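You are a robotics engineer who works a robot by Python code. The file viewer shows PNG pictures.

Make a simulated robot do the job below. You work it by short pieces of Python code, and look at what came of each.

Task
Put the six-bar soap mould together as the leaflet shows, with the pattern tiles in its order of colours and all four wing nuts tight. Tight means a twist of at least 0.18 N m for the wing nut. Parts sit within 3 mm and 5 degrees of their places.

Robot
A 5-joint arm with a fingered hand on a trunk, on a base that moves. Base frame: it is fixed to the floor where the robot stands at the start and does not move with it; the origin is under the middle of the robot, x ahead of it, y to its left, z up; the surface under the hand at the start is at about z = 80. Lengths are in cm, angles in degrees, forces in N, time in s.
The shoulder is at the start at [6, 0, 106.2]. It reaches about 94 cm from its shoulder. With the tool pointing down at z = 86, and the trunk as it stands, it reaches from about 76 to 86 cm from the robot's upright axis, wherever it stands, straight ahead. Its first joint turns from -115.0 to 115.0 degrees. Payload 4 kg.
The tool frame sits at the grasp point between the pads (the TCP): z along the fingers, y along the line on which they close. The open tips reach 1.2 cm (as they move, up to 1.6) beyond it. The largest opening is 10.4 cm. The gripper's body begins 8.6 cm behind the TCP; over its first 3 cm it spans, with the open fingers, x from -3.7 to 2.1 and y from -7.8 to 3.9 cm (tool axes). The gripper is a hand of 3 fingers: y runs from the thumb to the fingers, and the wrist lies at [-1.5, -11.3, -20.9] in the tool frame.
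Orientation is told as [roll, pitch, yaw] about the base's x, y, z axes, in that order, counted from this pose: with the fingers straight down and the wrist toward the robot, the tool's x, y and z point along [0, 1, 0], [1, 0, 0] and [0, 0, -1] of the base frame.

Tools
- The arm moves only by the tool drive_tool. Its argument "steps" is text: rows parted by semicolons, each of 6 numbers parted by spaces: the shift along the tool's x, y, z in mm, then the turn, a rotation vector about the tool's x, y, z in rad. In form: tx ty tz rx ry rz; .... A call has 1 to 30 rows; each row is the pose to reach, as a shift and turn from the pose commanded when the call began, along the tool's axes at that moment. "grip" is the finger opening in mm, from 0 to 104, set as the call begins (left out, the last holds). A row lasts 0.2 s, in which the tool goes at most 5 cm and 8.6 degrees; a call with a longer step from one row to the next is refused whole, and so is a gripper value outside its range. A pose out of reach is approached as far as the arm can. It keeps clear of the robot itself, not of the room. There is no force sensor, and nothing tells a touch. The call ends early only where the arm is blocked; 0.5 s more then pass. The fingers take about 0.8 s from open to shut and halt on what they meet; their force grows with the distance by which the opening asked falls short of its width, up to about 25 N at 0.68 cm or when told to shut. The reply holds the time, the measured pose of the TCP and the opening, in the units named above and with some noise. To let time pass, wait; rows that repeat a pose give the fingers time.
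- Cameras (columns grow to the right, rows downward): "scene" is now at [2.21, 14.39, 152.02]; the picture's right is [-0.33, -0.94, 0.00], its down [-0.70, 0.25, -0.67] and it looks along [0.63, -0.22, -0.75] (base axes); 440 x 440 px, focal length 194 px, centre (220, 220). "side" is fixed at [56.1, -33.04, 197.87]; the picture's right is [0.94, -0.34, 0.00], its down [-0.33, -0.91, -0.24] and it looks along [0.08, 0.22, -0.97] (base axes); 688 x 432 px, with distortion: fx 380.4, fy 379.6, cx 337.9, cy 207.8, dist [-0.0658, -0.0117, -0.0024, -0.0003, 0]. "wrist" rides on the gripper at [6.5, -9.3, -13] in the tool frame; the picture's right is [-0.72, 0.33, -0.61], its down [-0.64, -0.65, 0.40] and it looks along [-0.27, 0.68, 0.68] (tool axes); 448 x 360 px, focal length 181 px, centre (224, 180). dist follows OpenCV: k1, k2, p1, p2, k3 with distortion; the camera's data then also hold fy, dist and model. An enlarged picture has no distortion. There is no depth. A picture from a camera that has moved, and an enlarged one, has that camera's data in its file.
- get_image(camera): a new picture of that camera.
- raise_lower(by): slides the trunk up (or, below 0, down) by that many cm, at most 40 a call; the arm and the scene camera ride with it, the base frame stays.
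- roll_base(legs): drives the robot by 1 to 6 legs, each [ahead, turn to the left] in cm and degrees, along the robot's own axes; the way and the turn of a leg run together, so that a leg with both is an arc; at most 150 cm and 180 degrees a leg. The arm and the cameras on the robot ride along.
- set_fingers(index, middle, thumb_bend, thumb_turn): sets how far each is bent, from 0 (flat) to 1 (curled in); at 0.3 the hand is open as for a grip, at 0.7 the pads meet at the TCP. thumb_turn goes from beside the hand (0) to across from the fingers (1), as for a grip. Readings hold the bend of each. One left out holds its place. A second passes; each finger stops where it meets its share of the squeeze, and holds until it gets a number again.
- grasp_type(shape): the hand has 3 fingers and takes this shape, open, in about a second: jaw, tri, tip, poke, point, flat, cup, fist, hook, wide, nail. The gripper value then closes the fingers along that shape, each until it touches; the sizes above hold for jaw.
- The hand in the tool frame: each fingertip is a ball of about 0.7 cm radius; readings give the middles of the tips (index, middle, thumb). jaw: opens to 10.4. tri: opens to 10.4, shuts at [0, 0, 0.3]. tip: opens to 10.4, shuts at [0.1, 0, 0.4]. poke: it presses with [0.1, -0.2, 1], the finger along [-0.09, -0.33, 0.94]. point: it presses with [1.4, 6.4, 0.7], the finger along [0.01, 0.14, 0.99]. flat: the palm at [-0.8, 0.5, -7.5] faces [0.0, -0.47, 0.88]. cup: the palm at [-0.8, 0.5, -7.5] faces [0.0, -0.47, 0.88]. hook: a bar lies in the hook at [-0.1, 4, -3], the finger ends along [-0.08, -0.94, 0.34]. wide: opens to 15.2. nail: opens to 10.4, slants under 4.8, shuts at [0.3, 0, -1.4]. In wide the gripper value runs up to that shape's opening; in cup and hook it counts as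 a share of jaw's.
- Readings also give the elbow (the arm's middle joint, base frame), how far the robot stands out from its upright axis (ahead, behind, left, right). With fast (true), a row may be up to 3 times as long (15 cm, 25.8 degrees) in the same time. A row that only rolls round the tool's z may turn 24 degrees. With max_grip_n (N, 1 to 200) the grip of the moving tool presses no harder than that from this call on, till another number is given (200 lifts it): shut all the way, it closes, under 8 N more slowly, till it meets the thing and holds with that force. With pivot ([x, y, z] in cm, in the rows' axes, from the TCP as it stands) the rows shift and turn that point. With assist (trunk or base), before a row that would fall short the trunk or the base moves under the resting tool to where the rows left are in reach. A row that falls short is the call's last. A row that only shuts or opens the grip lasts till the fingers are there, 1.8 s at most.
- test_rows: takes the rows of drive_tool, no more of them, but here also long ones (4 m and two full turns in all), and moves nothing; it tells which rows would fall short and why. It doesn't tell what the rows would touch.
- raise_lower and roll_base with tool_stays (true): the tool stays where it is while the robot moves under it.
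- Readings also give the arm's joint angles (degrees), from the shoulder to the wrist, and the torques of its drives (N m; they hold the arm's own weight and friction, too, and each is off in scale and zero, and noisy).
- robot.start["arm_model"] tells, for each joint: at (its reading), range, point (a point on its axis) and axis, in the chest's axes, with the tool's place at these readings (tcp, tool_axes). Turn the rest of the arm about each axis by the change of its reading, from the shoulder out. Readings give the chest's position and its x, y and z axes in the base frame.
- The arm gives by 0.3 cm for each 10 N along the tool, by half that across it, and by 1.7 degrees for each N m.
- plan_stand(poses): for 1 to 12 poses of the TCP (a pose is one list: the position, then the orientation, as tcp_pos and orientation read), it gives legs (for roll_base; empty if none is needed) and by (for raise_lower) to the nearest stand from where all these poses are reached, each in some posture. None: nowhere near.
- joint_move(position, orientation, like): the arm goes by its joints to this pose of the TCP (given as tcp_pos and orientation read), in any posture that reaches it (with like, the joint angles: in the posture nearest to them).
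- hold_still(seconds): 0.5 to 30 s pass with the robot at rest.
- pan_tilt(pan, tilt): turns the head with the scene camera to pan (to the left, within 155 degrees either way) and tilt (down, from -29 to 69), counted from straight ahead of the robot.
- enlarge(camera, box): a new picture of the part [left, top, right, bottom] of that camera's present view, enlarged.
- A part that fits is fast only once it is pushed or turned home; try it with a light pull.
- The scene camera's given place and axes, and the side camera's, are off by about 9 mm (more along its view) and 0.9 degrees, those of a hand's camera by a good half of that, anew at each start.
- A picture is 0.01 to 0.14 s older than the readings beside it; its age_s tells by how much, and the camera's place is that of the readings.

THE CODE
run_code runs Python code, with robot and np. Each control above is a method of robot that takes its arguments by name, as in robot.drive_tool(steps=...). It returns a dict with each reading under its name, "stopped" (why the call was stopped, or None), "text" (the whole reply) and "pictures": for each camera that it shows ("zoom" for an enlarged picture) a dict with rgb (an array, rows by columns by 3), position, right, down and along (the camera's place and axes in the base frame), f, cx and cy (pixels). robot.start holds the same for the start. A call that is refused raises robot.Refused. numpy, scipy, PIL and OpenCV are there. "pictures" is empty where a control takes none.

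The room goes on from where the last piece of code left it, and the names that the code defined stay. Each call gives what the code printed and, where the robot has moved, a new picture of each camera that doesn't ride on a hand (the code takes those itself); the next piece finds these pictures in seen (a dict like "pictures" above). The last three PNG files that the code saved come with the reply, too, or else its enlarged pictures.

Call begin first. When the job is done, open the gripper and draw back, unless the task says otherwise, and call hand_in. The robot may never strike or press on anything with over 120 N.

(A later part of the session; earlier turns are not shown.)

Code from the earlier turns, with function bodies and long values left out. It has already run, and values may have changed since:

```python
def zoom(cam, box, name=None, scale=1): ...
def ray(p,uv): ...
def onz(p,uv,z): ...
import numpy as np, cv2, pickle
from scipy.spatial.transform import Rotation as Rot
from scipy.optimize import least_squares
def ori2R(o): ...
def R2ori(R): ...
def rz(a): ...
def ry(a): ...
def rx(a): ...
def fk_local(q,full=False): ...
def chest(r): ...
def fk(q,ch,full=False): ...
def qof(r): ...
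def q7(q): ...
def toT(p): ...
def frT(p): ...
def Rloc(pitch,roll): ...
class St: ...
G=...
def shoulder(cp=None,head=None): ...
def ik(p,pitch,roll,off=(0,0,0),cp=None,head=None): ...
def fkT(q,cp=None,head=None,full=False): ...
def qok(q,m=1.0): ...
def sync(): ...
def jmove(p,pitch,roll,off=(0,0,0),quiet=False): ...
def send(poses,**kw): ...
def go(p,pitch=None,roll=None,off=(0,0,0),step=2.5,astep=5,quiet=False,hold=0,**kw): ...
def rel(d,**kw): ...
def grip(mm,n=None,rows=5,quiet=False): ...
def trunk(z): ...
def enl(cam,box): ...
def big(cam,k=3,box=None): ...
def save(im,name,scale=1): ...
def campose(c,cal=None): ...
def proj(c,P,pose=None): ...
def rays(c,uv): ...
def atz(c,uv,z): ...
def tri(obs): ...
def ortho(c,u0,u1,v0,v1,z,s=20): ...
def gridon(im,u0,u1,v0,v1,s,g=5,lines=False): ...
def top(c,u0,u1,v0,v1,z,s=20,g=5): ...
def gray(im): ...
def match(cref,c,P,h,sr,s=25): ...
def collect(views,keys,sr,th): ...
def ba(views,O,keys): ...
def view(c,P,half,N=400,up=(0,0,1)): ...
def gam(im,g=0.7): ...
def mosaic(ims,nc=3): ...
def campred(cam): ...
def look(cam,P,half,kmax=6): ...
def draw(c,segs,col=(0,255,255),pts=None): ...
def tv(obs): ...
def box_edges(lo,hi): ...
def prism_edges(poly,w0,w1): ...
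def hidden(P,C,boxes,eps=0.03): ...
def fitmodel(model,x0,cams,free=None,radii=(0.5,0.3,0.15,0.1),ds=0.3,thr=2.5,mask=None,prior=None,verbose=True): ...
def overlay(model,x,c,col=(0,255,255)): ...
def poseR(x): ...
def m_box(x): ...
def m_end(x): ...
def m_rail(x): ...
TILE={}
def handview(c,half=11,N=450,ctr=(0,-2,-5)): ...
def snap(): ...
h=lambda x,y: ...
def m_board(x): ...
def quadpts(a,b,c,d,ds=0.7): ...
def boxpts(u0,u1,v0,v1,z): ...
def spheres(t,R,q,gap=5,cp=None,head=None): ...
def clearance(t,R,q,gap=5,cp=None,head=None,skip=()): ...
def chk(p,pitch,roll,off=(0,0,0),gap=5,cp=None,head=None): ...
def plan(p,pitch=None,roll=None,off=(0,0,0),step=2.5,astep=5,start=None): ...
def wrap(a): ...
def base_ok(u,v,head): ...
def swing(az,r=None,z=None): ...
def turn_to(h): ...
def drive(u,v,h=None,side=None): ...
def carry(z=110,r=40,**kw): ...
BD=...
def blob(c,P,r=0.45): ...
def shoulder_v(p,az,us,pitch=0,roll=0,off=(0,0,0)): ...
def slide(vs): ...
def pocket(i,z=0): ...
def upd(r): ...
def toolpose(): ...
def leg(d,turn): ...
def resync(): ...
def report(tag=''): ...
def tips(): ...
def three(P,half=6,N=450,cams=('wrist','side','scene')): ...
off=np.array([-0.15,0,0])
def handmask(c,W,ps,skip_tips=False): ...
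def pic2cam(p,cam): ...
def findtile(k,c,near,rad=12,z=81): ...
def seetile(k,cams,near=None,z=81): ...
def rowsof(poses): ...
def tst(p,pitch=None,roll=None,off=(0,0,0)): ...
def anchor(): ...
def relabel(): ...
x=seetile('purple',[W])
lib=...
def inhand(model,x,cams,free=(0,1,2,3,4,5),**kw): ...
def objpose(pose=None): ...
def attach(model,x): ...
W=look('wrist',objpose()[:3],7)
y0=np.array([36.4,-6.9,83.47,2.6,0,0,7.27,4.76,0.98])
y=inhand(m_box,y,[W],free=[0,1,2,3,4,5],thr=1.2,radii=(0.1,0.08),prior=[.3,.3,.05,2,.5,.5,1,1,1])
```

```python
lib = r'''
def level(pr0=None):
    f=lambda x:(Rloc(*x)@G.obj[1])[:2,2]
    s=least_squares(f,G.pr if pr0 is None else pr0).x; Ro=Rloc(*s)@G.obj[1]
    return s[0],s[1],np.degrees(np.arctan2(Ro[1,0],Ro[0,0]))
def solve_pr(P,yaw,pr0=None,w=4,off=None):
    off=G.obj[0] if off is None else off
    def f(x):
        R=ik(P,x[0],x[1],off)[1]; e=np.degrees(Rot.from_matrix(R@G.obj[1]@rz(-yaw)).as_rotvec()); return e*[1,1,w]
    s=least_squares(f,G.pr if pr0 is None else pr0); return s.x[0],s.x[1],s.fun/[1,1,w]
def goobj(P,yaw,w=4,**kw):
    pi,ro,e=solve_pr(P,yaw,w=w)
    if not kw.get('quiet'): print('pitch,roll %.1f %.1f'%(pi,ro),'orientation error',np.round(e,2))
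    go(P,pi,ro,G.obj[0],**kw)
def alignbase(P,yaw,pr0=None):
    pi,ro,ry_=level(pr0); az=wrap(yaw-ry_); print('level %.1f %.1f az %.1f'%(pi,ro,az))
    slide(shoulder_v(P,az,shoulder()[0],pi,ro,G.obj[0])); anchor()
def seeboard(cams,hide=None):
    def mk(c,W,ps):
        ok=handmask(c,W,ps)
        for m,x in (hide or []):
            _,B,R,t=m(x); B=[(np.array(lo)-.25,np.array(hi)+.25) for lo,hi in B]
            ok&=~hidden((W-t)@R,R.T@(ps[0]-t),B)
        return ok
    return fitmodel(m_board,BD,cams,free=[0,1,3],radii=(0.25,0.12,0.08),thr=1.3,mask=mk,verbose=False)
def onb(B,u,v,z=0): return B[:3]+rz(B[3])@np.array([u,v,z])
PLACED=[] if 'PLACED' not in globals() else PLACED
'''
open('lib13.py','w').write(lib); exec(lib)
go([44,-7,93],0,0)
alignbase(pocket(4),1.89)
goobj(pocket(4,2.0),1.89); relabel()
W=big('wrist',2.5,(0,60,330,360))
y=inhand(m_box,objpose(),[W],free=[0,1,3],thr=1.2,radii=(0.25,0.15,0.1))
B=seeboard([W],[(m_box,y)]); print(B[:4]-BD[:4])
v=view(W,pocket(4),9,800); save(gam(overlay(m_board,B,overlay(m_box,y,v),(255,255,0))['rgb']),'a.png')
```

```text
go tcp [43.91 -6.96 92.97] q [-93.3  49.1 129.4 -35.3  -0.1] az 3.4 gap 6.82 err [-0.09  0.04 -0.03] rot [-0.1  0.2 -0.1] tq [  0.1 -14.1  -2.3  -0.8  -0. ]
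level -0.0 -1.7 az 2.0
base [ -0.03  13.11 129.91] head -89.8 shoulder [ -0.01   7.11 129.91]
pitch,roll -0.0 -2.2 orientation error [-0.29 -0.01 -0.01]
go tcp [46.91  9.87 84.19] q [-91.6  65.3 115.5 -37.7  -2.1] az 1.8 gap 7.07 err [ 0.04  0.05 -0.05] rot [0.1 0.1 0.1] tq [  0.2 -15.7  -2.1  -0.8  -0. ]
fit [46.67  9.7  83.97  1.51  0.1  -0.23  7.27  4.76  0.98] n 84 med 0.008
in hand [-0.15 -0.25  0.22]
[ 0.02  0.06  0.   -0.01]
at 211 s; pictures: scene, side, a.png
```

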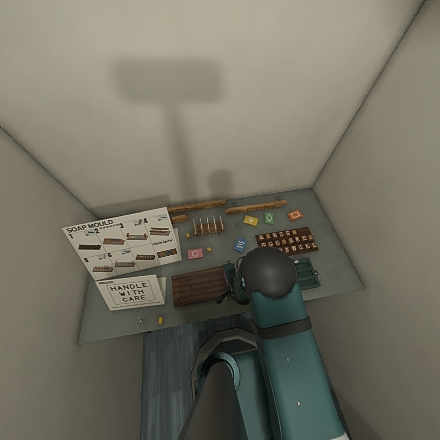

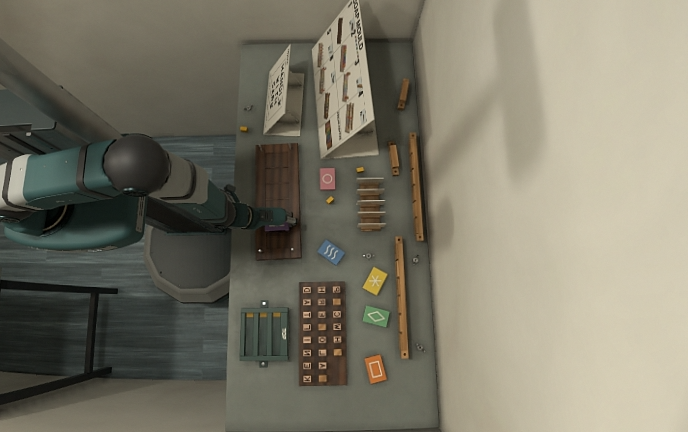

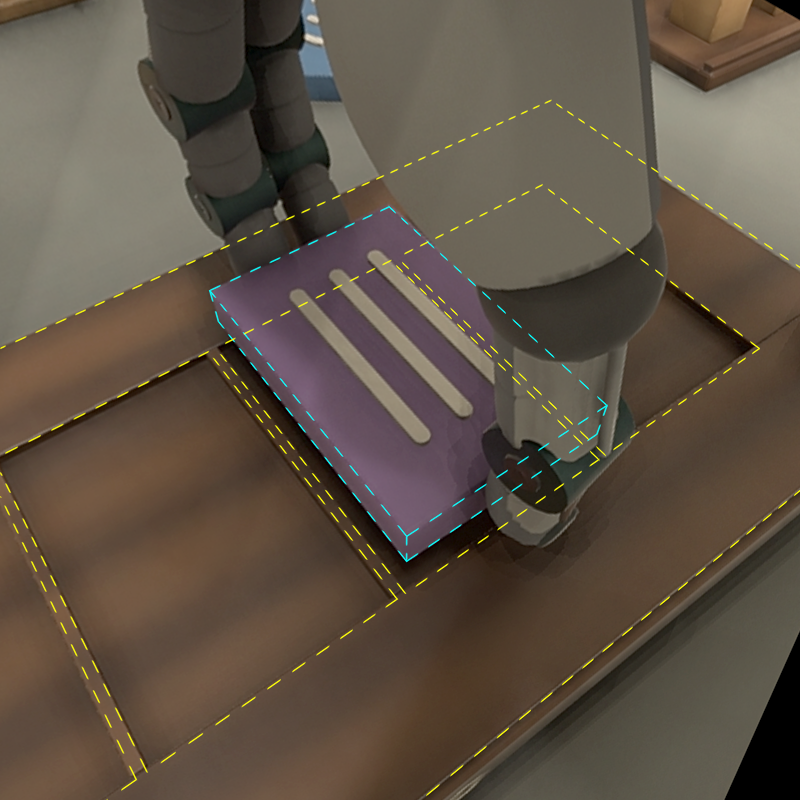

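```python
P=onb(B,0,(2.5-4)*5.3)
goobj(P+[0,0,1.3],B[3],step=0.5); print(objpose()[:6],P)
relabel(); goobj(P+[0,0,0.93],B[3],step=0.2); print(objpose()[:6])
grip(84); rel([0,0,5],step=1)
W=big('wrist',2.5,(0,60,330,360))
y=fitmodel(m_box,[*P[:2],82.62,B[3],0,0,7.27,4.76,0.6],[W],free=[0,1,2,3],thr=1.2,radii=(0.3,0.15,0.1),mask=handmask); B=seeboard([W],[(m_box,y)]); print(y[:4],onb(B,0,-7.95))
v=view(W,pocket(4),7,800); save(gam(overlay(m_box,y,v)['rgb']),'a.png')
```

```text
pitch,roll 0.0 -2.6 orientation error [-0.56 -0.01 -0.02]
go tcp [46.97  9.84 83.55] q [-91.6  66.4 114.6 -37.9  -2.5] az 1.8 gap 7.07 err [ 0.04 -0.    0.01] rot [ 0.1  0.1 -0. ] tq [  0.2 -15.3  -1.8  -0.6  -0. ]
[46.73  9.67 83.33  1.84  0.11 -0.48] [46.69  9.68 82.02]
pitch,roll 0.0 -2.6 orientation error [-0.56 -0.01 -0.02]
go tcp [46.96  9.9  83.28] q [-91.7  66.9 114.3 -38.2  -2.4] az 1.9 gap 7.06 err [0.03 0.06 0.11] rot [0.1 0.  0. ] tq [ -0.2 -13.8  -1.6  -0.4   0. ]
[46.71  9.73 83.06  1.85  0.01 -0.42]
grip 8.44 [0.39, 0.36, 0.38, 0.98] [[0.62, 4.68, 0.38], [-1.18, 5.17, 0.31], [0.12, -4.83, 0.44]]
go tcp [46.85  9.86 88.19] q [-91.7  58.4 119.9 -35.2  -2.4] az 1.9 gap 8.51 err [-0.08  0.01  0.02] rot [0.1 0.1 0. ] tq [  0.  -14.8  -2.5  -0.6  -0. ]
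fit [46.58  9.8  83.13  1.89  0.    0.    7.27  4.76  0.6 ] n 112 med 0.014
[46.58  9.8  83.13  1.89] [46.66  9.69 82.02]
at 216 s; pictures: scene, side, a.png
```

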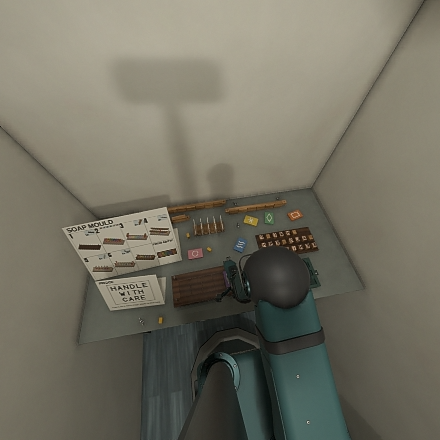

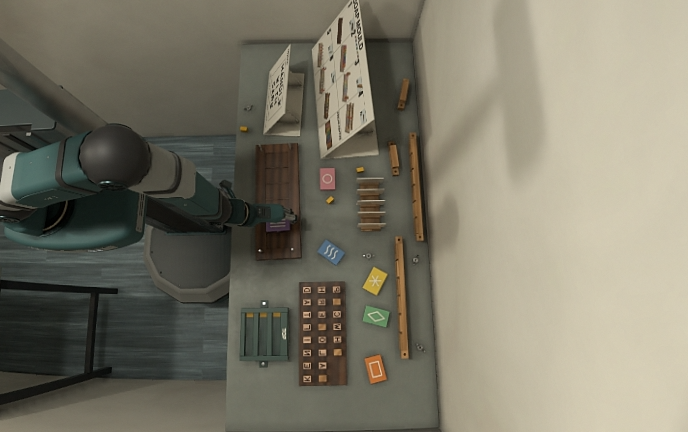

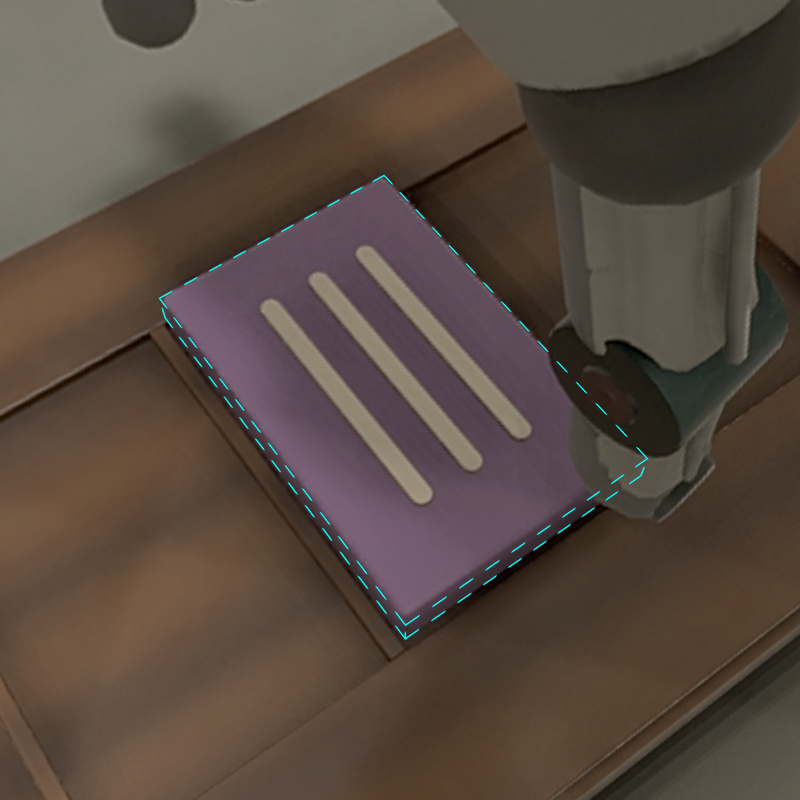

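```python
W1=W
go([44,-5,93],0,0)
C,V=three(pocket(4,0.5),6)
y=fitmodel(m_box,[*P[:2],82.9,B[3],0,0,7.27,4.76,0.01],C+[W1],free=[0,1,2,3,4,5],thr=1.2,radii=(0.3,0.15,0.1),mask=handmask)
save(gam(mosaic(V+[overlay(m_box,y,v) for v in V])),'a.png')
```

```text
go tcp [44.01 -4.91 93.05] q [-72.8  49.5 126.9 -33.5   0.3] az -17.0 gap 8.53 err [0.01 0.09 0.05] rot [ 0.2 -0.1  0. ] tq [  0.4 -13.2  -3.1  -0.6  -0. ]
fit [46.78  9.65 82.86  2.09 -0.26  0.36  7.27  4.76  0.01] n 591 med 0.015
at 217 s; pictures: scene, side, a.png
```

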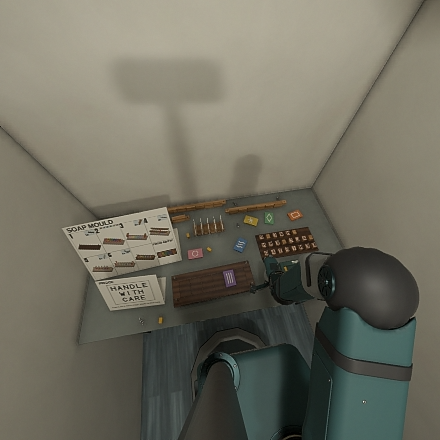

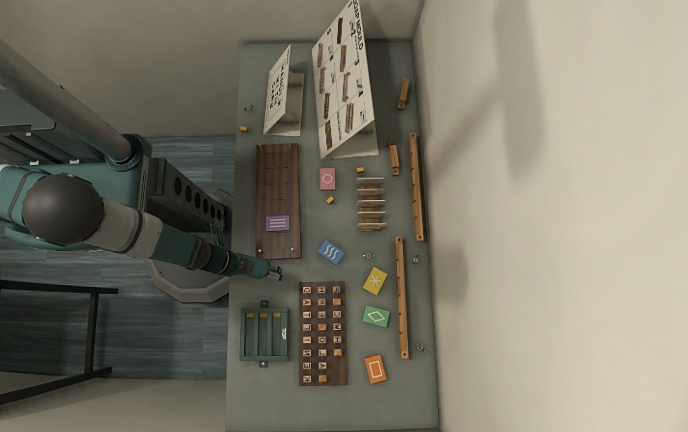

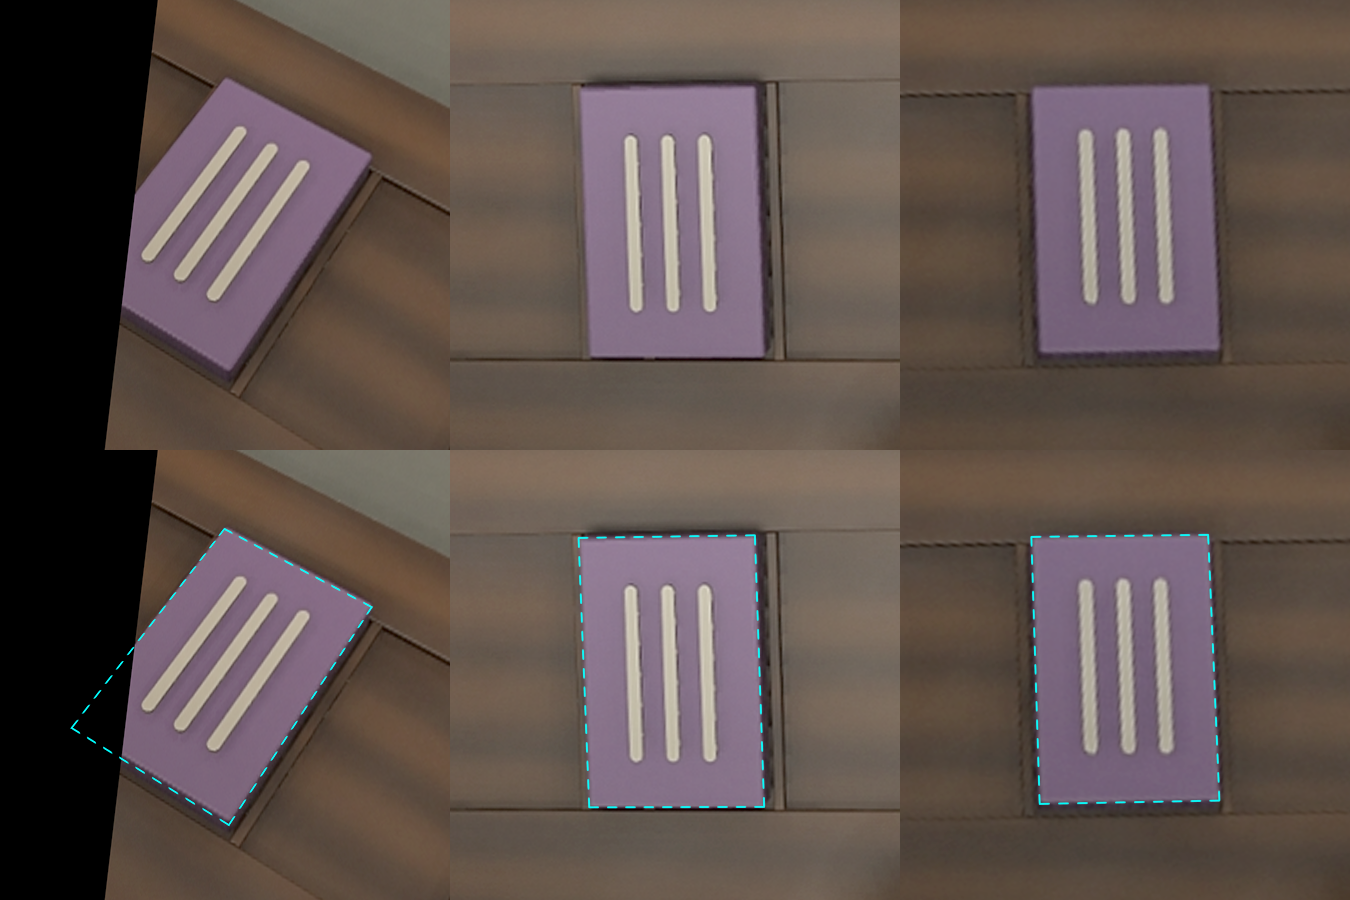

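```python
lib = r'''
def pr_psi(psi,flip=False,tilt=0):
    """pitch, roll for a level closing line that stands psi to the arm's plane"""
    tgt=rz(psi+(180 if flip else 0))@ry(tilt)@np.array([1.,0,0])
    best=None
    for r0 in ((0,) if not flip else (165,-165)):
        s=least_squares(lambda x:Rloc(*x)[:,1]-tgt,[74 if flip else 0,r0])
        x=np.array([s.x[0],wrap(s.x[1])])
        if best is None or s.cost<best[0]-1e-9: best=(s.cost,x)
    return best[1]
def pr_line(P,c,off,flip=False,tilt=0,cp=None,head=None):
    """pitch, roll for a level closing line with azimuth c, tool point off at P"""
    pr=(0,0) if not flip else (74,175)
    for i in range(5):
        az=ik(P,pr[0],pr[1],off,cp,head)[3]; psi=wrap(c-az-(180 if flip else 0)); pr=pr_psi(psi,flip,tilt)
    return pr[0],pr[1],psi
def lean(pr): return np.degrees(np.arcsin(Rloc(pr[0],pr[1])[2,0]))
def twist(P,c0,c1,off,da=3,P1=None,**kw):
    n=int(np.ceil(abs(c1-c0)/da)); poses=[]; P=np.array(P,float); P1=P if P1 is None else np.array(P1,float)
    for k in range(1,n+1):
        Q=P+(P1-P)*k/n; pi,ro,psi=pr_line(Q,c0+(c1-c0)*k/n,off); t,R,q,az=ik(Q,pi,ro,off); assert qok(q),q
        o=clearance(t,R,q,G.r['finger_gap']); assert min(o.values())>G.minclear,o
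        poses.append((t,R))
    send(poses,**kw); G.pr=(pi,ro); report('twist')
'''
open('lib14.py','w').write(lib); exec(lib)
for s in (-40,-30,-15,15,30,40): print(s,pr_psi(s),lean(pr_psi(s)))
upd(robot.grasp_type(shape='tip')); grip(88)
x=TILE['blue']; ot=np.array([0,0,0.35])
pi,ro,psi=pr_line([x[0],x[1],80.9],x[3],ot); print(pi,ro,psi); chk([x[0],x[1],80.9],pi,ro,ot,9)
go([x[0],x[1],92],pi,ro,ot); relabel(); go([x[0],x[1],84],pi,ro,ot)
W=look('wrist',x[:3],8); x=seetile('blue',[W]); print(tips())
save(gam(overlay(m_box,x,view(W,x[:3],7,600))['rgb']),'a.png')
```

```text
-40 [-14.78  53.6 ] 39.221503370365895
-30 [-7.02 38.76] 25.78994657509589
-15 [-1.54 18.91] 11.649157845608308
15 [ -1.54 -18.91] -11.649157840460013
30 [ -7.02 -38.76] -25.789946575126653
40 [-14.78 -53.6 ] -39.22150337061704
grip 8.78 [0.36, 0.93, 0.37, 0.98] [[0.03, 5.11, 0.44], [-0.97, -0.47, -4.76], [0.03, -5.15, 0.33]]
-5.858583936827474 35.69860621628919 -27.77610344367679
q [-80.8  79.7  81.7 -24.3  35.7] ok az -9.0 {'type': 3.0}
go tcp [63.03  0.36 92.32] q [-80.9  62.4  95.2 -20.4  35.4] az -8.9 gap 8.78 err [-0.13 -0.03 -0.  ] rot [-0.2  0.1  0.3] tq [  0.2 -17.4  -6.2  -0.8  -0.1]
go tcp [63.29  0.57 84.39] q [-81.1  74.7  86.  -23.5  35.8] az -8.7 gap 8.78 err [0.13 0.18 0.07] rot [0.1 0.1 0.2] tq [  0.2 -18.4  -5.2  -0.8  -0. ]
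blue blob [63.05  0.71] -36.7 [4.8 7.5]
fit [ 63.13   0.62  81.   -36.72   0.     0.     7.27   4.76   0.98] n 60 med 0.008
[[67.51 -2.32 83.99]
 [61.26 -1.39 88.38]
 [59.25  3.77 84.11]]
at 223 s; pictures: scene, side, a.png
```

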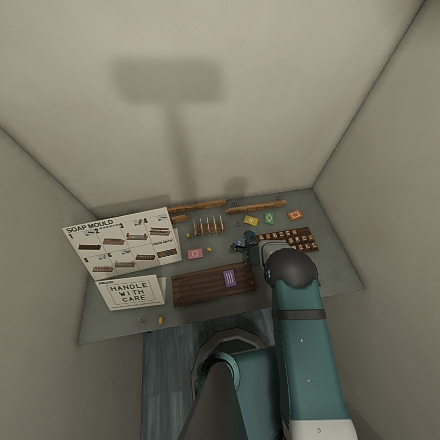

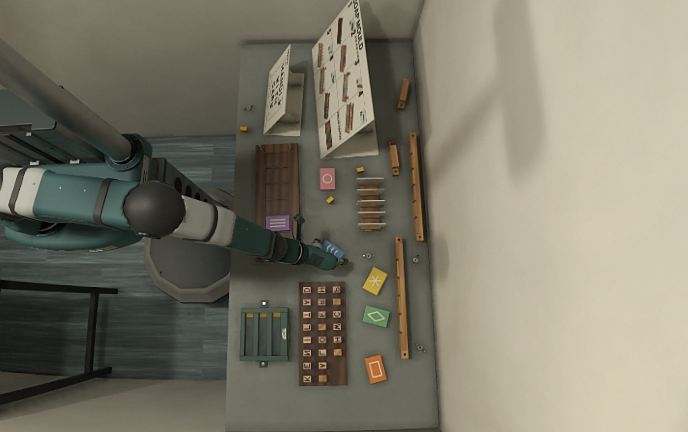

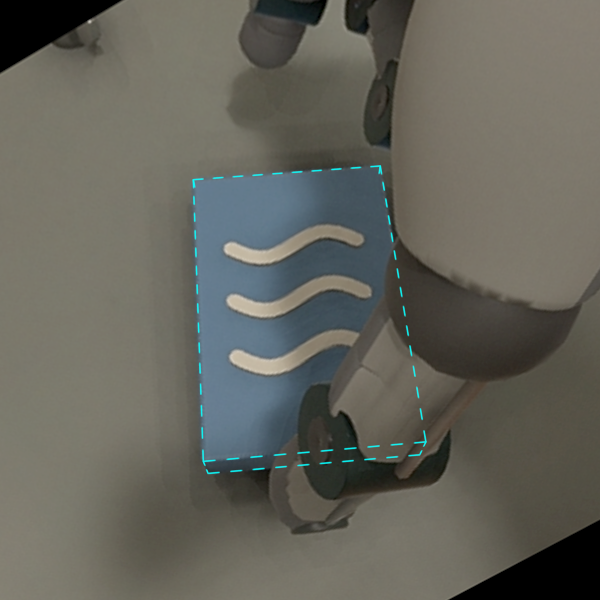

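```python
relabel(); P=np.array([x[0],x[1],80.85])
pi,ro,psi=pr_line(P,x[3],ot)
go(P+[0,0,1],pi,ro,ot,step=1.2); relabel(); go(P,pi,ro,ot,step=0.4)
grip(0,4)
az=ik(P,0,0,ot)[3]
twist(P,x[3],(x[3]+az)/2,ot,da=2)
W1=look('wrist',x[:3],8); print(G.r['fingertips'])
twist(P,(x[3]+az)/2,az,ot,da=2)
W2=look('wrist',x[:3],8); print(G.r['fingertips'],az)
y=fitmodel(m_box,[*P[:2],81,az,0,0,7.27,4.76,.98],[W2],free=[0,1,3],mask=handmask,thr=1.2)
save(gam(mosaic([view(W1,x[:3],7,600),overlay(m_box,y,view(W2,x[:3],7,600))],2)),'a.png')
```

```text
go tcp [63.04  0.52 82.14] q [-81.   78.1  83.5 -24.4  35.8] az -8.8 gap 8.78 err [-0.01  0.01 -0.03] rot [0.1 0.  0. ] tq [  0.2 -18.1  -5.3  -0.8  -0. ]
go tcp [63.04  0.39 81.2 ] q [-80.9  79.6  82.1 -24.5  35.7] az -8.9 gap 8.78 err [-0.   -0.11  0.03] rot [0. 0. 0.] tq [  0.  -18.3  -5.7  -0.8  -0. ]
grip 6.7 [0.44, 0.98, 0.43, 1.0] [[-0.06, 4.09, 0.31], [-0.96, -0.46, -5.47], [0.16, -4.3, 0.29]]
twist tcp [63.05  0.38 81.1 ] q [-81.6  78.9  78.6 -15.7  17.4] az -8.2 gap 6.72 err [-0.06 -0.17 -0.1 ] rot [ 0.   0.1 -0.1] tq [  0.2 -18.2  -5.1  -0.5  -0. ]
[[-0.06, 4.09, 0.31], [-0.96, -0.46, -5.47], [-0.05, -4.27, 0.32]]
twist tcp [63.1   0.49 81.18] q [-82.6  78.7  76.8 -12.3   0. ] az -7.2 gap 6.95 err [-0.02 -0.13 -0.02] rot [0.  0.2 0. ] tq [  0.3 -18.1  -6.   -0.5  -0.1]
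[[-0.06, 4.09, 0.31], [-0.96, -0.46, -5.47], [-0.05, -4.27, 0.32]] -7.252335281185082
fit [63.07  0.52 81.   -8.03  0.    0.    7.27  4.76  0.98] n 92 med 0.007
at 231 s; pictures: scene, side, a.png
```

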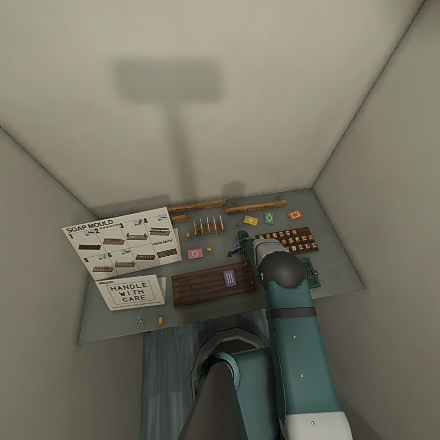

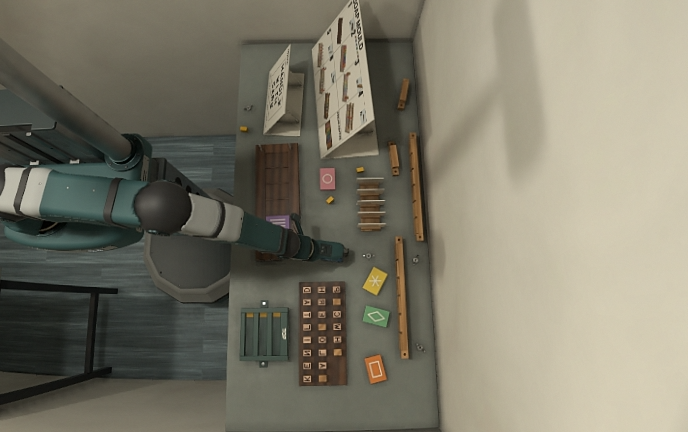

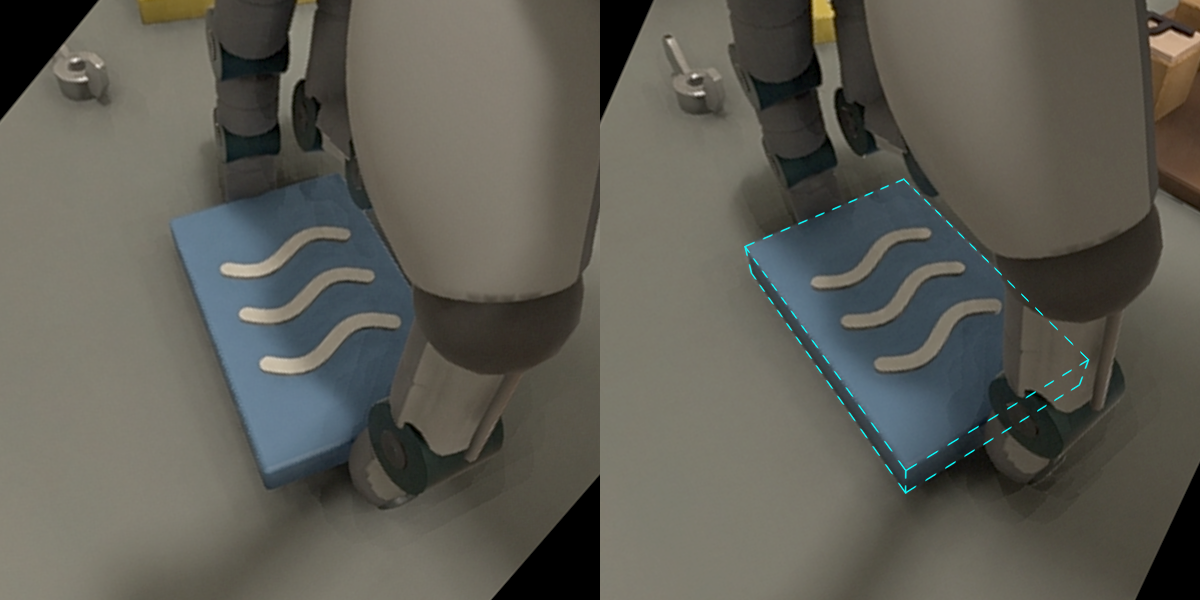

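```python
lib = r'''
OJ=np.array([-0.2,-0.15,0]); OT=np.array([0,-0.08,0.33])
def shape(s,g=None):
    if G.r['shape']!=s: upd(robot.grasp_type(shape=s))
    if g is not None: grip(g,quiet=True)
def pick_tile(k):
    x=TILE[k]; shape('jaw',88)
    go([x[0],x[1],87],0,0,OJ,quiet=True); relabel(); go([x[0],x[1],83.5],0,0,OJ,quiet=True)
    W=look('wrist',x[:3],9); x0=x; x=seetile(k,[W]); assert np.hypot(*(x-x0)[:2])<0.6,'tile moved'
    az=ik(x[:3],0,0,OJ)[3]; d=(x[3]-az+90)%180-90; print('misalign %.1f'%d); assert abs(d)<7
    x[3]=az+d
    relabel(); go([x[0],x[1],82.0],0,0,OJ,step=1,quiet=True); relabel(); go([x[0],x[1],81.22],0,0,OJ,step=0.4)
    grip(0,8); attach(m_box,x); assert 6.4<G.r['finger_gap']<7.5
    rel([0,0,2.5],step=0.8,quiet=True)
    W=look('wrist',objpose()[:3],7); y=inhand(m_box,objpose(),[W],free=[0,1,3],thr=1.2,radii=(0.35,0.2,0.1))
    return gam(overlay(m_box,y,view(W,y[:3],7,500))['rgb'])
def hover_tile(i):
    goobj(pocket(i,6.5),BD[3],quiet=True); relabel(); goobj(pocket(i,1.9),BD[3])
    W=big('wrist',2.5,(0,60,330,360))
    y=inhand(m_box,objpose(),[W],free=[0,1,3],thr=1.2,radii=(0.25,0.15,0.1))
    G.B=seeboard([W],[(m_box,y)]+[(m_box,TILE[k]) for k in PLACED]); print('board shift',G.B[:4]-BD[:4]); relabel()
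    return gam(overlay(m_board,G.B,overlay(m_box,y,view(W,pocket(i),7,500)),(255,255,0))['rgb'])
def drop_tile(k,i):
    B=G.B; P=onb(B,0,(2.5-i)*5.3)
    goobj(P+[0,0,1.4],B[3],step=0.5,quiet=True); goobj(P+[0,0,1.06],B[3],step=0.2); print(objpose()[:6],P)
    grip(84,quiet=True); rel([0,0,6],step=1.2,quiet=True)
    TILE[k]=np.array([*pocket(i,0.8),BD[3],0,0,7.27,4.76,0.8]); PLACED.append(k)
def checktile(k,i):
    C,V=three(pocket(i,0.5),6,450)
    y=fitmodel(m_box,[*pocket(i,0.85),BD[3],0,0,7.27,4.76,0.01],C,free=[0,1,2,3,4,5],thr=1.2,radii=(0.25,0.15,0.1),mask=handmask,verbose=False)
    print(k,'off',(y[:3]-pocket(i))@rz(BD[3]),'angles',y[3:6]-[BD[3],0,0]); return gam(mosaic(V))
'''
open('lib15.py','w').write(lib); exec(lib)
PLACED.append('purple'); TILE['purple']=np.array([*pocket(4,0.8),BD[3],0,0,7.27,4.76,0.8])
TILE['blue']=y
grip(88); rel([0,0,6])
a=pick_tile('blue')
go([55,5,93],0,0); alignbase(pocket(3),BD[3]); b=hover_tile(3)
save(mosaic([a,b],2),'a.png')
```

```text
grip 8.81 [0.36, 0.93, 0.36, 0.98] [[-0.03, 5.04, 0.42], [-0.91, -0.39, -4.67], [0.01, -5.13, 0.29]]
go tcp [63.2   0.44 87.24] q [-82.6  69.5  84.2 -10.7   0. ] az -7.2 gap 8.81 err [ 0.08 -0.17  0.04] rot [0. 0. 0.] tq [  0.1 -17.8  -6.7  -0.6  -0. ]
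blue blob [62.82  0.53] -8.2 [4.8 7.5]
fit [62.97  0.43 81.   -8.09  0.    0.    7.27  4.76  0.98] n 102 med 0.009
misalign -0.8
go tcp [63.07  0.71 81.23] q [-82.8  78.6  77.  -12.4   0.2] az -7.0 gap 8.64 err [-0.07  0.1   0.01] rot [0.1 0.2 0.1] tq [  0.2 -19.   -5.8  -0.7  -0. ]
grip 6.64 [0.45, 0.44, 0.44, 0.99] [[0.59, 4.03, 0.36], [-1.14, 4.07, 0.42], [0.0, -4.28, 0.32]]
fit [63.15  0.52 83.61 -7.82 -0.17  0.    7.27  4.76  0.98] n 86 med 0.009
in hand [-0.21 -0.13  0.25]
go tcp [54.96  5.12 93.04] q [-86.3  54.1 108.9 -19.9   0.3] az -3.5 gap 6.64 err [-0.04  0.12  0.04] rot [0.2 0.1 0. ] tq [ -0.2 -15.6  -5.3  -0.6   0. ]
level 0.2 0.2 az 2.7
base [ -0.1   17.62 129.8 ] head -89.9 shoulder [ -0.1   11.62 129.8 ]
pitch,roll 0.2 -0.0 orientation error [-0.12 -0.01 -0.01]
go tcp [46.69 15.18 84.13] q [-92.6  65.4 115.6 -37.9   0.2] az 2.7 gap 6.64 err [ 0.08  0.05 -0.04] rot [ 0.1 -0.1 -0. ] tq [  0.3 -15.7  -2.1  -0.8  -0. ]
fit [46.56 14.91 83.88  1.97 -0.08  0.02  7.27  4.76  0.98] n 89 med 0.012
in hand [-0.26 -0.14  0.25]
board shift [-0.12  0.01  0.   -0.04]
at 248 s; pictures: scene, side, a.png
```

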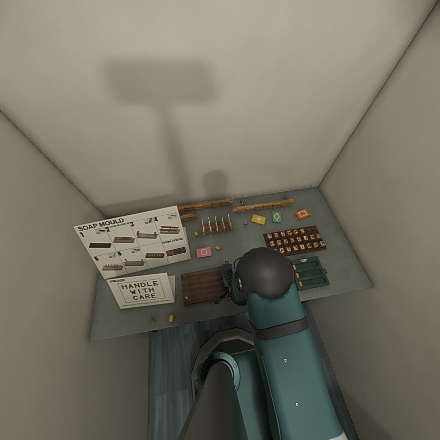

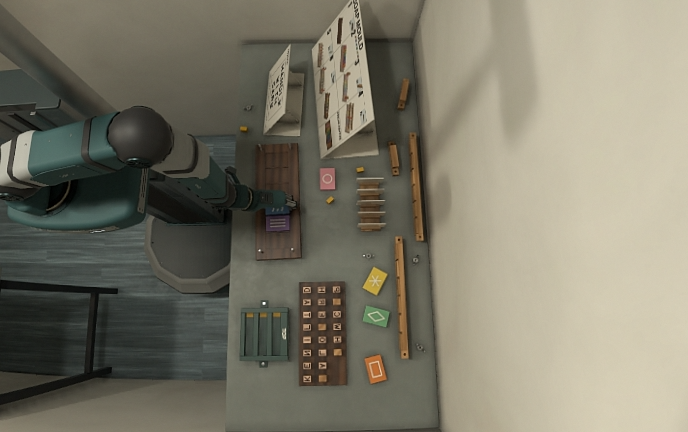

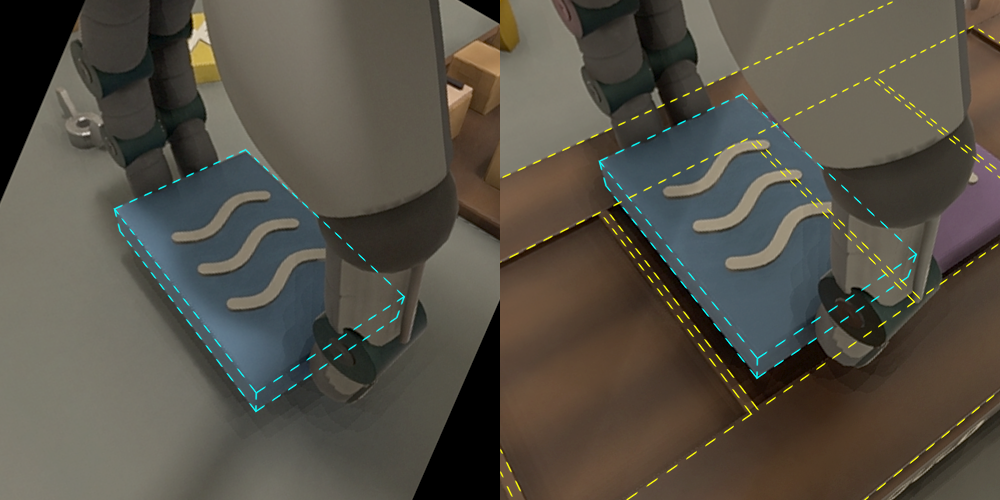

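```python
lib = r'''
def seeboard(cams,hide=None):
    def mk(c,W,ps):
        ok=handmask(c,W,ps)
        for m,x in (hide or []):
            _,B,R,t=m(x); B=[(np.array(lo)-.25,np.array(hi)+.25) for lo,hi in B]
            ok&=~hidden((W-t)@R,R.T@(ps[0]-t),B)
        return ok
    return fitmodel(m_board,BD,cams,free=[0,1,2,3],radii=(0.25,0.12,0.08),thr=1.3,mask=mk,verbose=False,prior=[.3,.3,.03,.2]+[1]*9)
'''
open('lib16.py','w').write(lib); exec(lib)
W=big('wrist',2.5,(0,60,330,360))
G.B=seeboard([W],[(m_box,objpose())]+[(m_box,TILE[k]) for k in PLACED]); print(G.B[:4]-BD[:4])
drop_tile('blue',3)
go([46,0,93],0,0)
save(checktile('blue',3),'a.png'); checktile('purple',4);
```

```text
[-0.11  0.03 -0.04 -0.11]
pitch,roll 0.2 0.3 orientation error [0.09 0.   0.  ]
go tcp [46.62 15.16 83.33] q [-92.6  66.8 114.8 -38.6   0.2] az 2.7 gap 6.64 err [ 0.1  -0.05  0.04] rot [-0.1 -0.2  0.2] tq [  0.  -15.1  -2.4  -0.8  -0. ]
[46.49 14.9  83.08  1.97 -0.17  0.02] [46.38 14.95 81.98]
go tcp [45.99  0.02 93.  ] q [-74.1  50.1 123.5 -30.5   0.1] az -15.8 gap 8.24 err [-0.01  0.02 -0.  ] rot [ 0.1  0.1 -0. ] tq [  0.3 -13.7  -3.6  -0.6  -0. ]
blue off [ 0.   -0.03  0.82] angles [ 0.42  0.85 -1.28]
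purple off [0.11 0.02 0.87] angles [0.09 0.65 1.74]
at 255 s; pictures: scene, side, a.png
```

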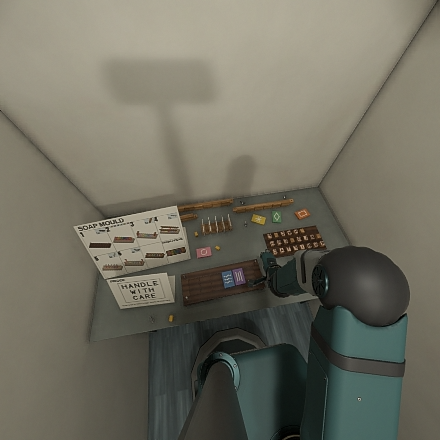

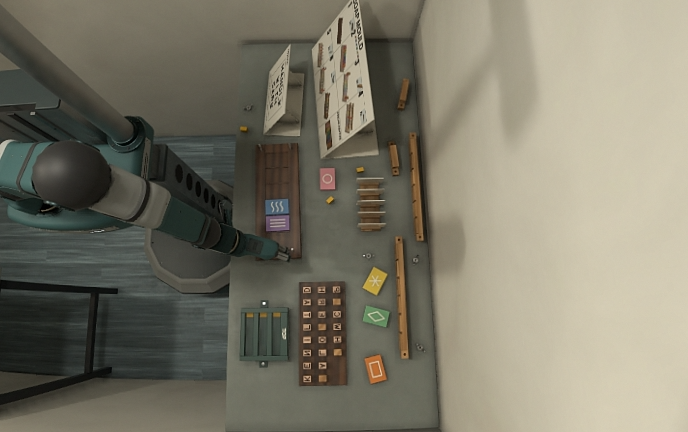

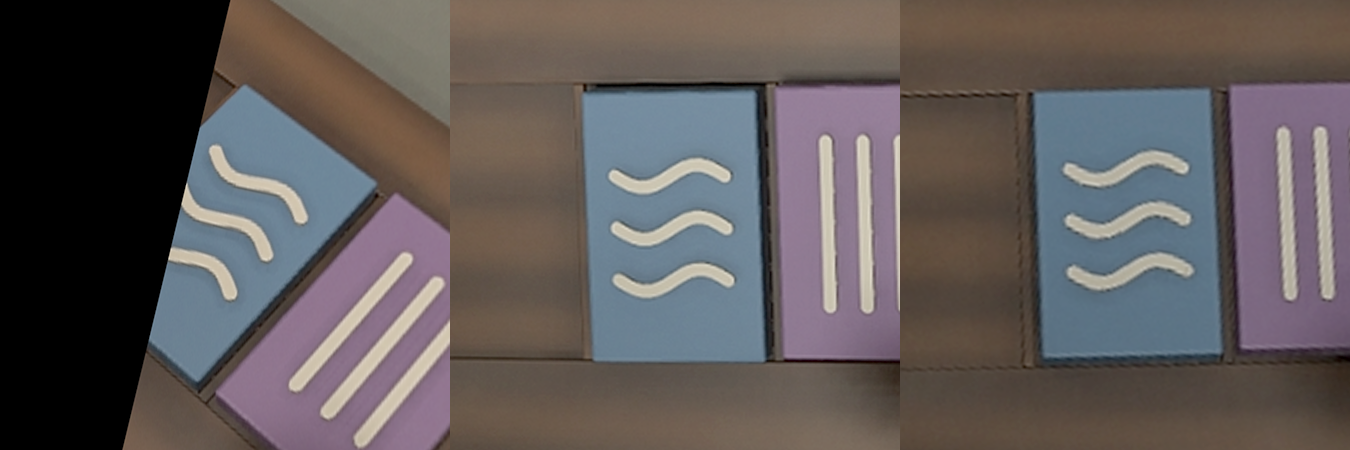

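```python
lib = r'''
def stroke(k,short,cend,mis=0,P1=None,show=True):
    x=TILE[k]; wid=48 if short else 73; shape('tip',wid+16)
    def line(x):
        P=np.array([x[0],x[1],80.86]); az=ik(P,0,0,OT)[3]; c=x[3]+(90 if short else 0); c=az+(c-az+90)%180-90
        return P,c+mis,az
    P,c,az=line(x); pi,ro,psi=pr_line(P,c,OT); print('az %.1f psi %.1f -> %.1f'%(az,psi,cend-az)); assert abs(psi)<37 and abs(cend-az)<37
    go(P+[0,0,9],pi,ro,OT,quiet=True); relabel(); go(P+[0,0,3],pi,ro,OT,quiet=True)
    W=look('wrist',x[:3],9); x0=x; x=seetile(k,[W]); assert np.hypot(*(x-x0)[:2])<0.7,'tile moved'
    P,c,az=line(x); pi,ro,psi=pr_line(P,c,OT); relabel()
    go(P+[0,0,1],pi,ro,OT,step=1,quiet=True); relabel(); go(P,pi,ro,OT,step=0.4,quiet=True)
    grip(0,4); assert abs(G.r['finger_gap']-wid/10)<1
    P1=P if P1 is None else np.array([P1[0],P1[1],P[2]])
    twist(P,c,cend,OT,da=2,P1=P1)
    grip(wid+14,quiet=True); rel([0,0,5],quiet=True)
    TILE[k]=np.array([P1[0],P1[1],81,x[3]+cend-c,0,0,7.27,4.76,.98])
    W=look('wrist',TILE[k][:3],9); y=seetile(k,[W]); rel([0,0,4],quiet=True)
    return gam(overlay(m_box,y,view(W,y[:3],8,500))['rgb'])
'''
open('lib17.py','w').write(lib); exec(lib)
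go([48,12,95],0,0); slide(27); anchor()
a=stroke('pink',True,-34); save(a,'a.png')
```

```text
go tcp [47.99 11.89 95.  ] q [-88.6  46.9 123.9 -27.8   0. ] az -1.3 gap 8.24 err [-0.01 -0.11 -0.  ] rot [ 0.  0. -0.] tq [  0.1 -13.6  -4.   -0.7   0. ]
base [  0.08  32.62 129.88] head -89.9 shoulder [  0.09  26.62 129.88]
az -3.5 psi 3.4 -> -30.5
pink blob [62.24 22.74] -14.0 [3.5 5.5]
fit [ 62.26  22.86  81.   -15.49   0.     0.     7.27   4.76   0.98] n 40 med 0.023
Traceback (most recent call last):
  File "code38", line 22, in <module>
    a=stroke('pink',True,-34); save(a,'a.png')
AssertionError: tile moved
at 264 s; pictures: scene, side, 409_zoom.png
```

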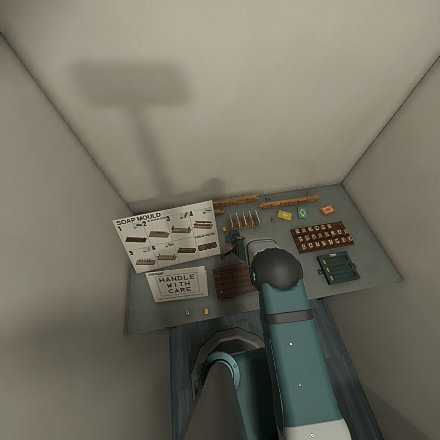

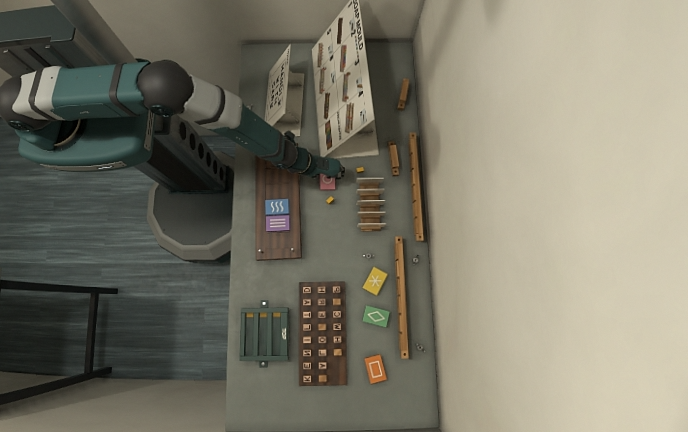

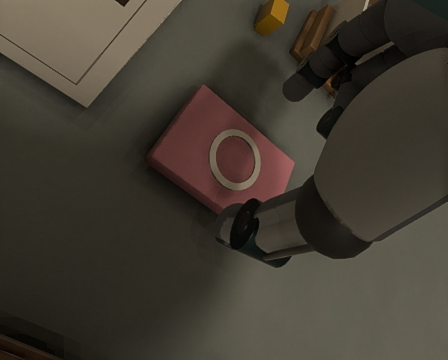

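```python
lib = r'''
def tilecover(k,c,x):
    """share of the visible top that has one even, strong colour unlike the table"""
    g=np.array([(a,b,0) for a in(-3.2,3.2) for b in np.linspace(-2,2,7)]+[(a,b,0) for b in(-2.05,2.05) for a in np.linspace(-3,3,9)])
    W=x[:3]+g@rz(x[3]).T; ok=handmask(c,W,campose(c)); uv=proj(c,W[ok]); h,w=c['rgb'].shape[:2]
    uv=uv[(uv[:,0]>0)&(uv[:,0]<w-1)&(uv[:,1]>0)&(uv[:,1]<h-1)].round().astype(int)
    hs=cv2.cvtColor(c['rgb'],cv2.COLOR_RGB2HSV)[uv[:,1],uv[:,0]].astype(int)
    hc={'pink':177,'purple':148,'blue':103,'yellow':24,'green':60,'orange':11}[k]; sm={'yellow':110,'orange':130}.get(k,35)
    return np.mean((np.abs((hs[:,0]-hc+90)%180-90)<20)&(hs[:,1]>sm))
def seetile(k,cams,near=None,z=81):
    x=fitmodel(m_box,TILE[k],cams,free=[0,1,3],mask=handmask,thr=1.5,verbose=False); cv_=tilecover(k,cams[0],x)
    print(k,np.round(x[:4],2),'cover %.2f'%cv_); assert cv_>0.8,'tile not where expected'
    TILE[k]=x; return x
'''
open('lib18.py','w').write(lib); exec(lib)
TILE['pink']=np.array([62.35,24.34,81,90.1,0,0,7.27,4.76,.98])
a=stroke('pink',True,-34); save(a,'a.png')
```

```text
az -3.5 psi 3.4 -> -30.5
pink [62.39 24.35 81.   90.1 ] cover 1.00
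grip 4.25 [0.53, 0.93, 0.53, 1.0] [[-0.04, 2.76, 0.49], [-0.94, -0.4, -4.69], [-0.09, -3.17, 0.27]]
twist tcp [62.2  24.15 81.27] q [-84.5  78.9  84.9 -26.8  36.9] az -5.4 gap 4.19 err [-0.17 -0.05  0.11] rot [-0.   0.3 -0. ] tq [ -0.7 -14.9  -3.5  -0.3  -0. ]
pink [62.17 24.42 81.   57.12] cover 1.00
at 279 s; pictures: scene, side, a.png
```

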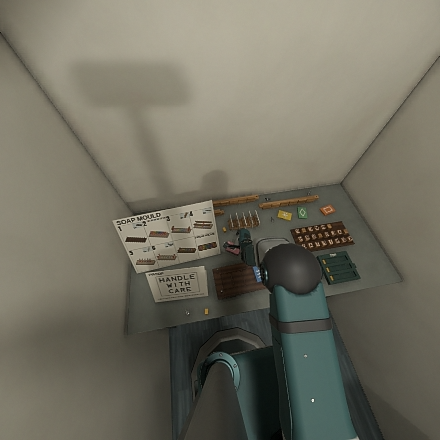

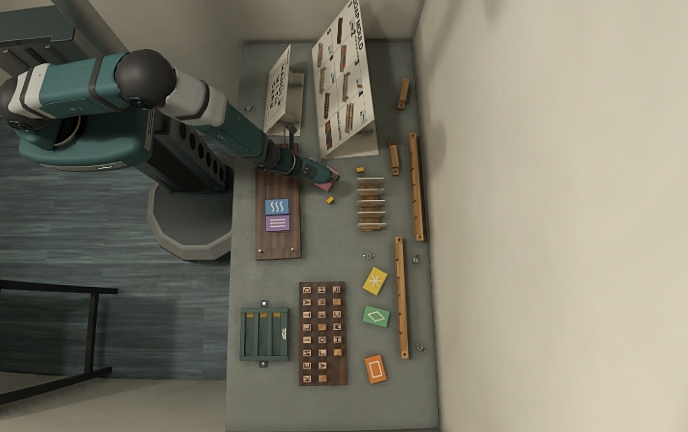

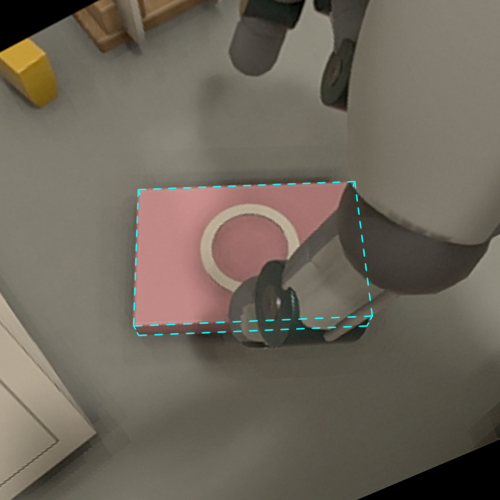

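```python
go([48,18,104],0,0); trunk(119); slide(-11); anchor()
x=TILE['pink']; P=np.array([x[0],x[1],80.86])
pi,ro,psi=pr_line(P,x[3],OT); print(psi)
for dz in (0,3,9): chk(P+[0,0,dz],pi,ro,OT,8.9)
```

```text
go tcp [ 47.79  18.07 103.86] q [-77.9  32.1 127.3 -16.4   0.1] az -12.0 gap 6.29 err [-0.21  0.07 -0.14] rot [ 0.1 -0.  -0.1] tq [ -0.1 -12.2  -5.8  -0.6  -0. ]
base [ -0.07  -4.76 119.09] head -90.0 shoulder [ -0.07 -10.76 119.09]
26.87347440526662
q [-120.3   71.3   70.    -3.8  -34.5] LIMIT az 30.2 {'leaflet': 0.6}
q [-120.3   67.2   72.8   -2.4  -34.5] LIMIT az 30.2 {'leaflet': 0.5}
q [-120.3   59.6   76.6    1.4  -34.5] LIMIT az 30.2 {'leaflet': 1.9}
at 287 s; pictures: scene, side
```

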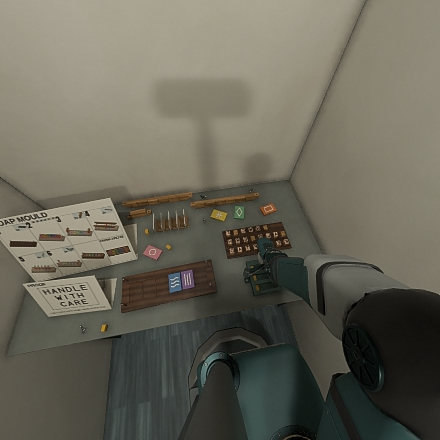

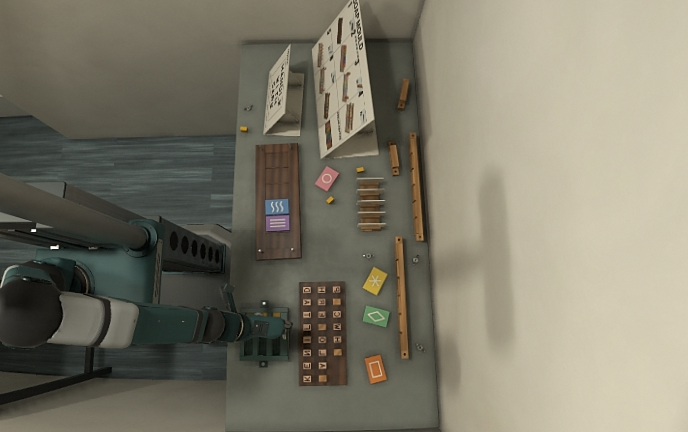

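```python
turn_to(-72); anchor()
pi,ro,psi=pr_line(P,x[3]-10,OT); print(psi)
for dz in (0,3,9): chk(P+[0,0,dz],pi,ro,OT,8.9)
go([52,10,96],0,0)
a=stroke('pink',False,-3,mis=-10,P1=(61,23.5)); save(a,'a.png')
```

```text
16.973747069998637
q [-102.    69.6   72.3   -0.9  -21.4] ok az 30.1 {'leaflet': 1.6}
q [-102.    65.5   74.9    0.6  -21.4] ok az 30.1 {'leaflet': 1.4}
q [-102.    58.    78.4    4.6  -21.4] ok az 30.1 {'leaflet': 2.0}
go tcp [52.02  9.96 96.04] q [-92.7  32.9 116.6  -6.5   0.2] az 20.8 gap 6.3 err [ 0.02 -0.04  0.04] rot [ 0.1  0.  -0.1] tq [ -0.4 -14.   -7.   -0.7   0. ]
az 28.9 psi 17.0 -> -31.9
pink [62.18 24.46 81.   57.02] cover 1.00
grip 6.9 [0.44, 0.97, 0.42, 1.0] [[0.01, 4.11, 0.4], [-0.92, -0.4, -5.26], [0.0, -4.39, 0.34]]
twist tcp [61.03 23.39 81.18] q [-99.   67.4  83.9 -15.3  38.8] az 27.1 gap 6.91 err [-0.04  0.04  0.02] rot [0.  0.  0.1] tq [  0.4 -17.9  -6.8  -0.7  -0.1]
pink [61.01 23.64 81.    4.51] cover 1.00
at 309 s; pictures: scene, side, a.png
```

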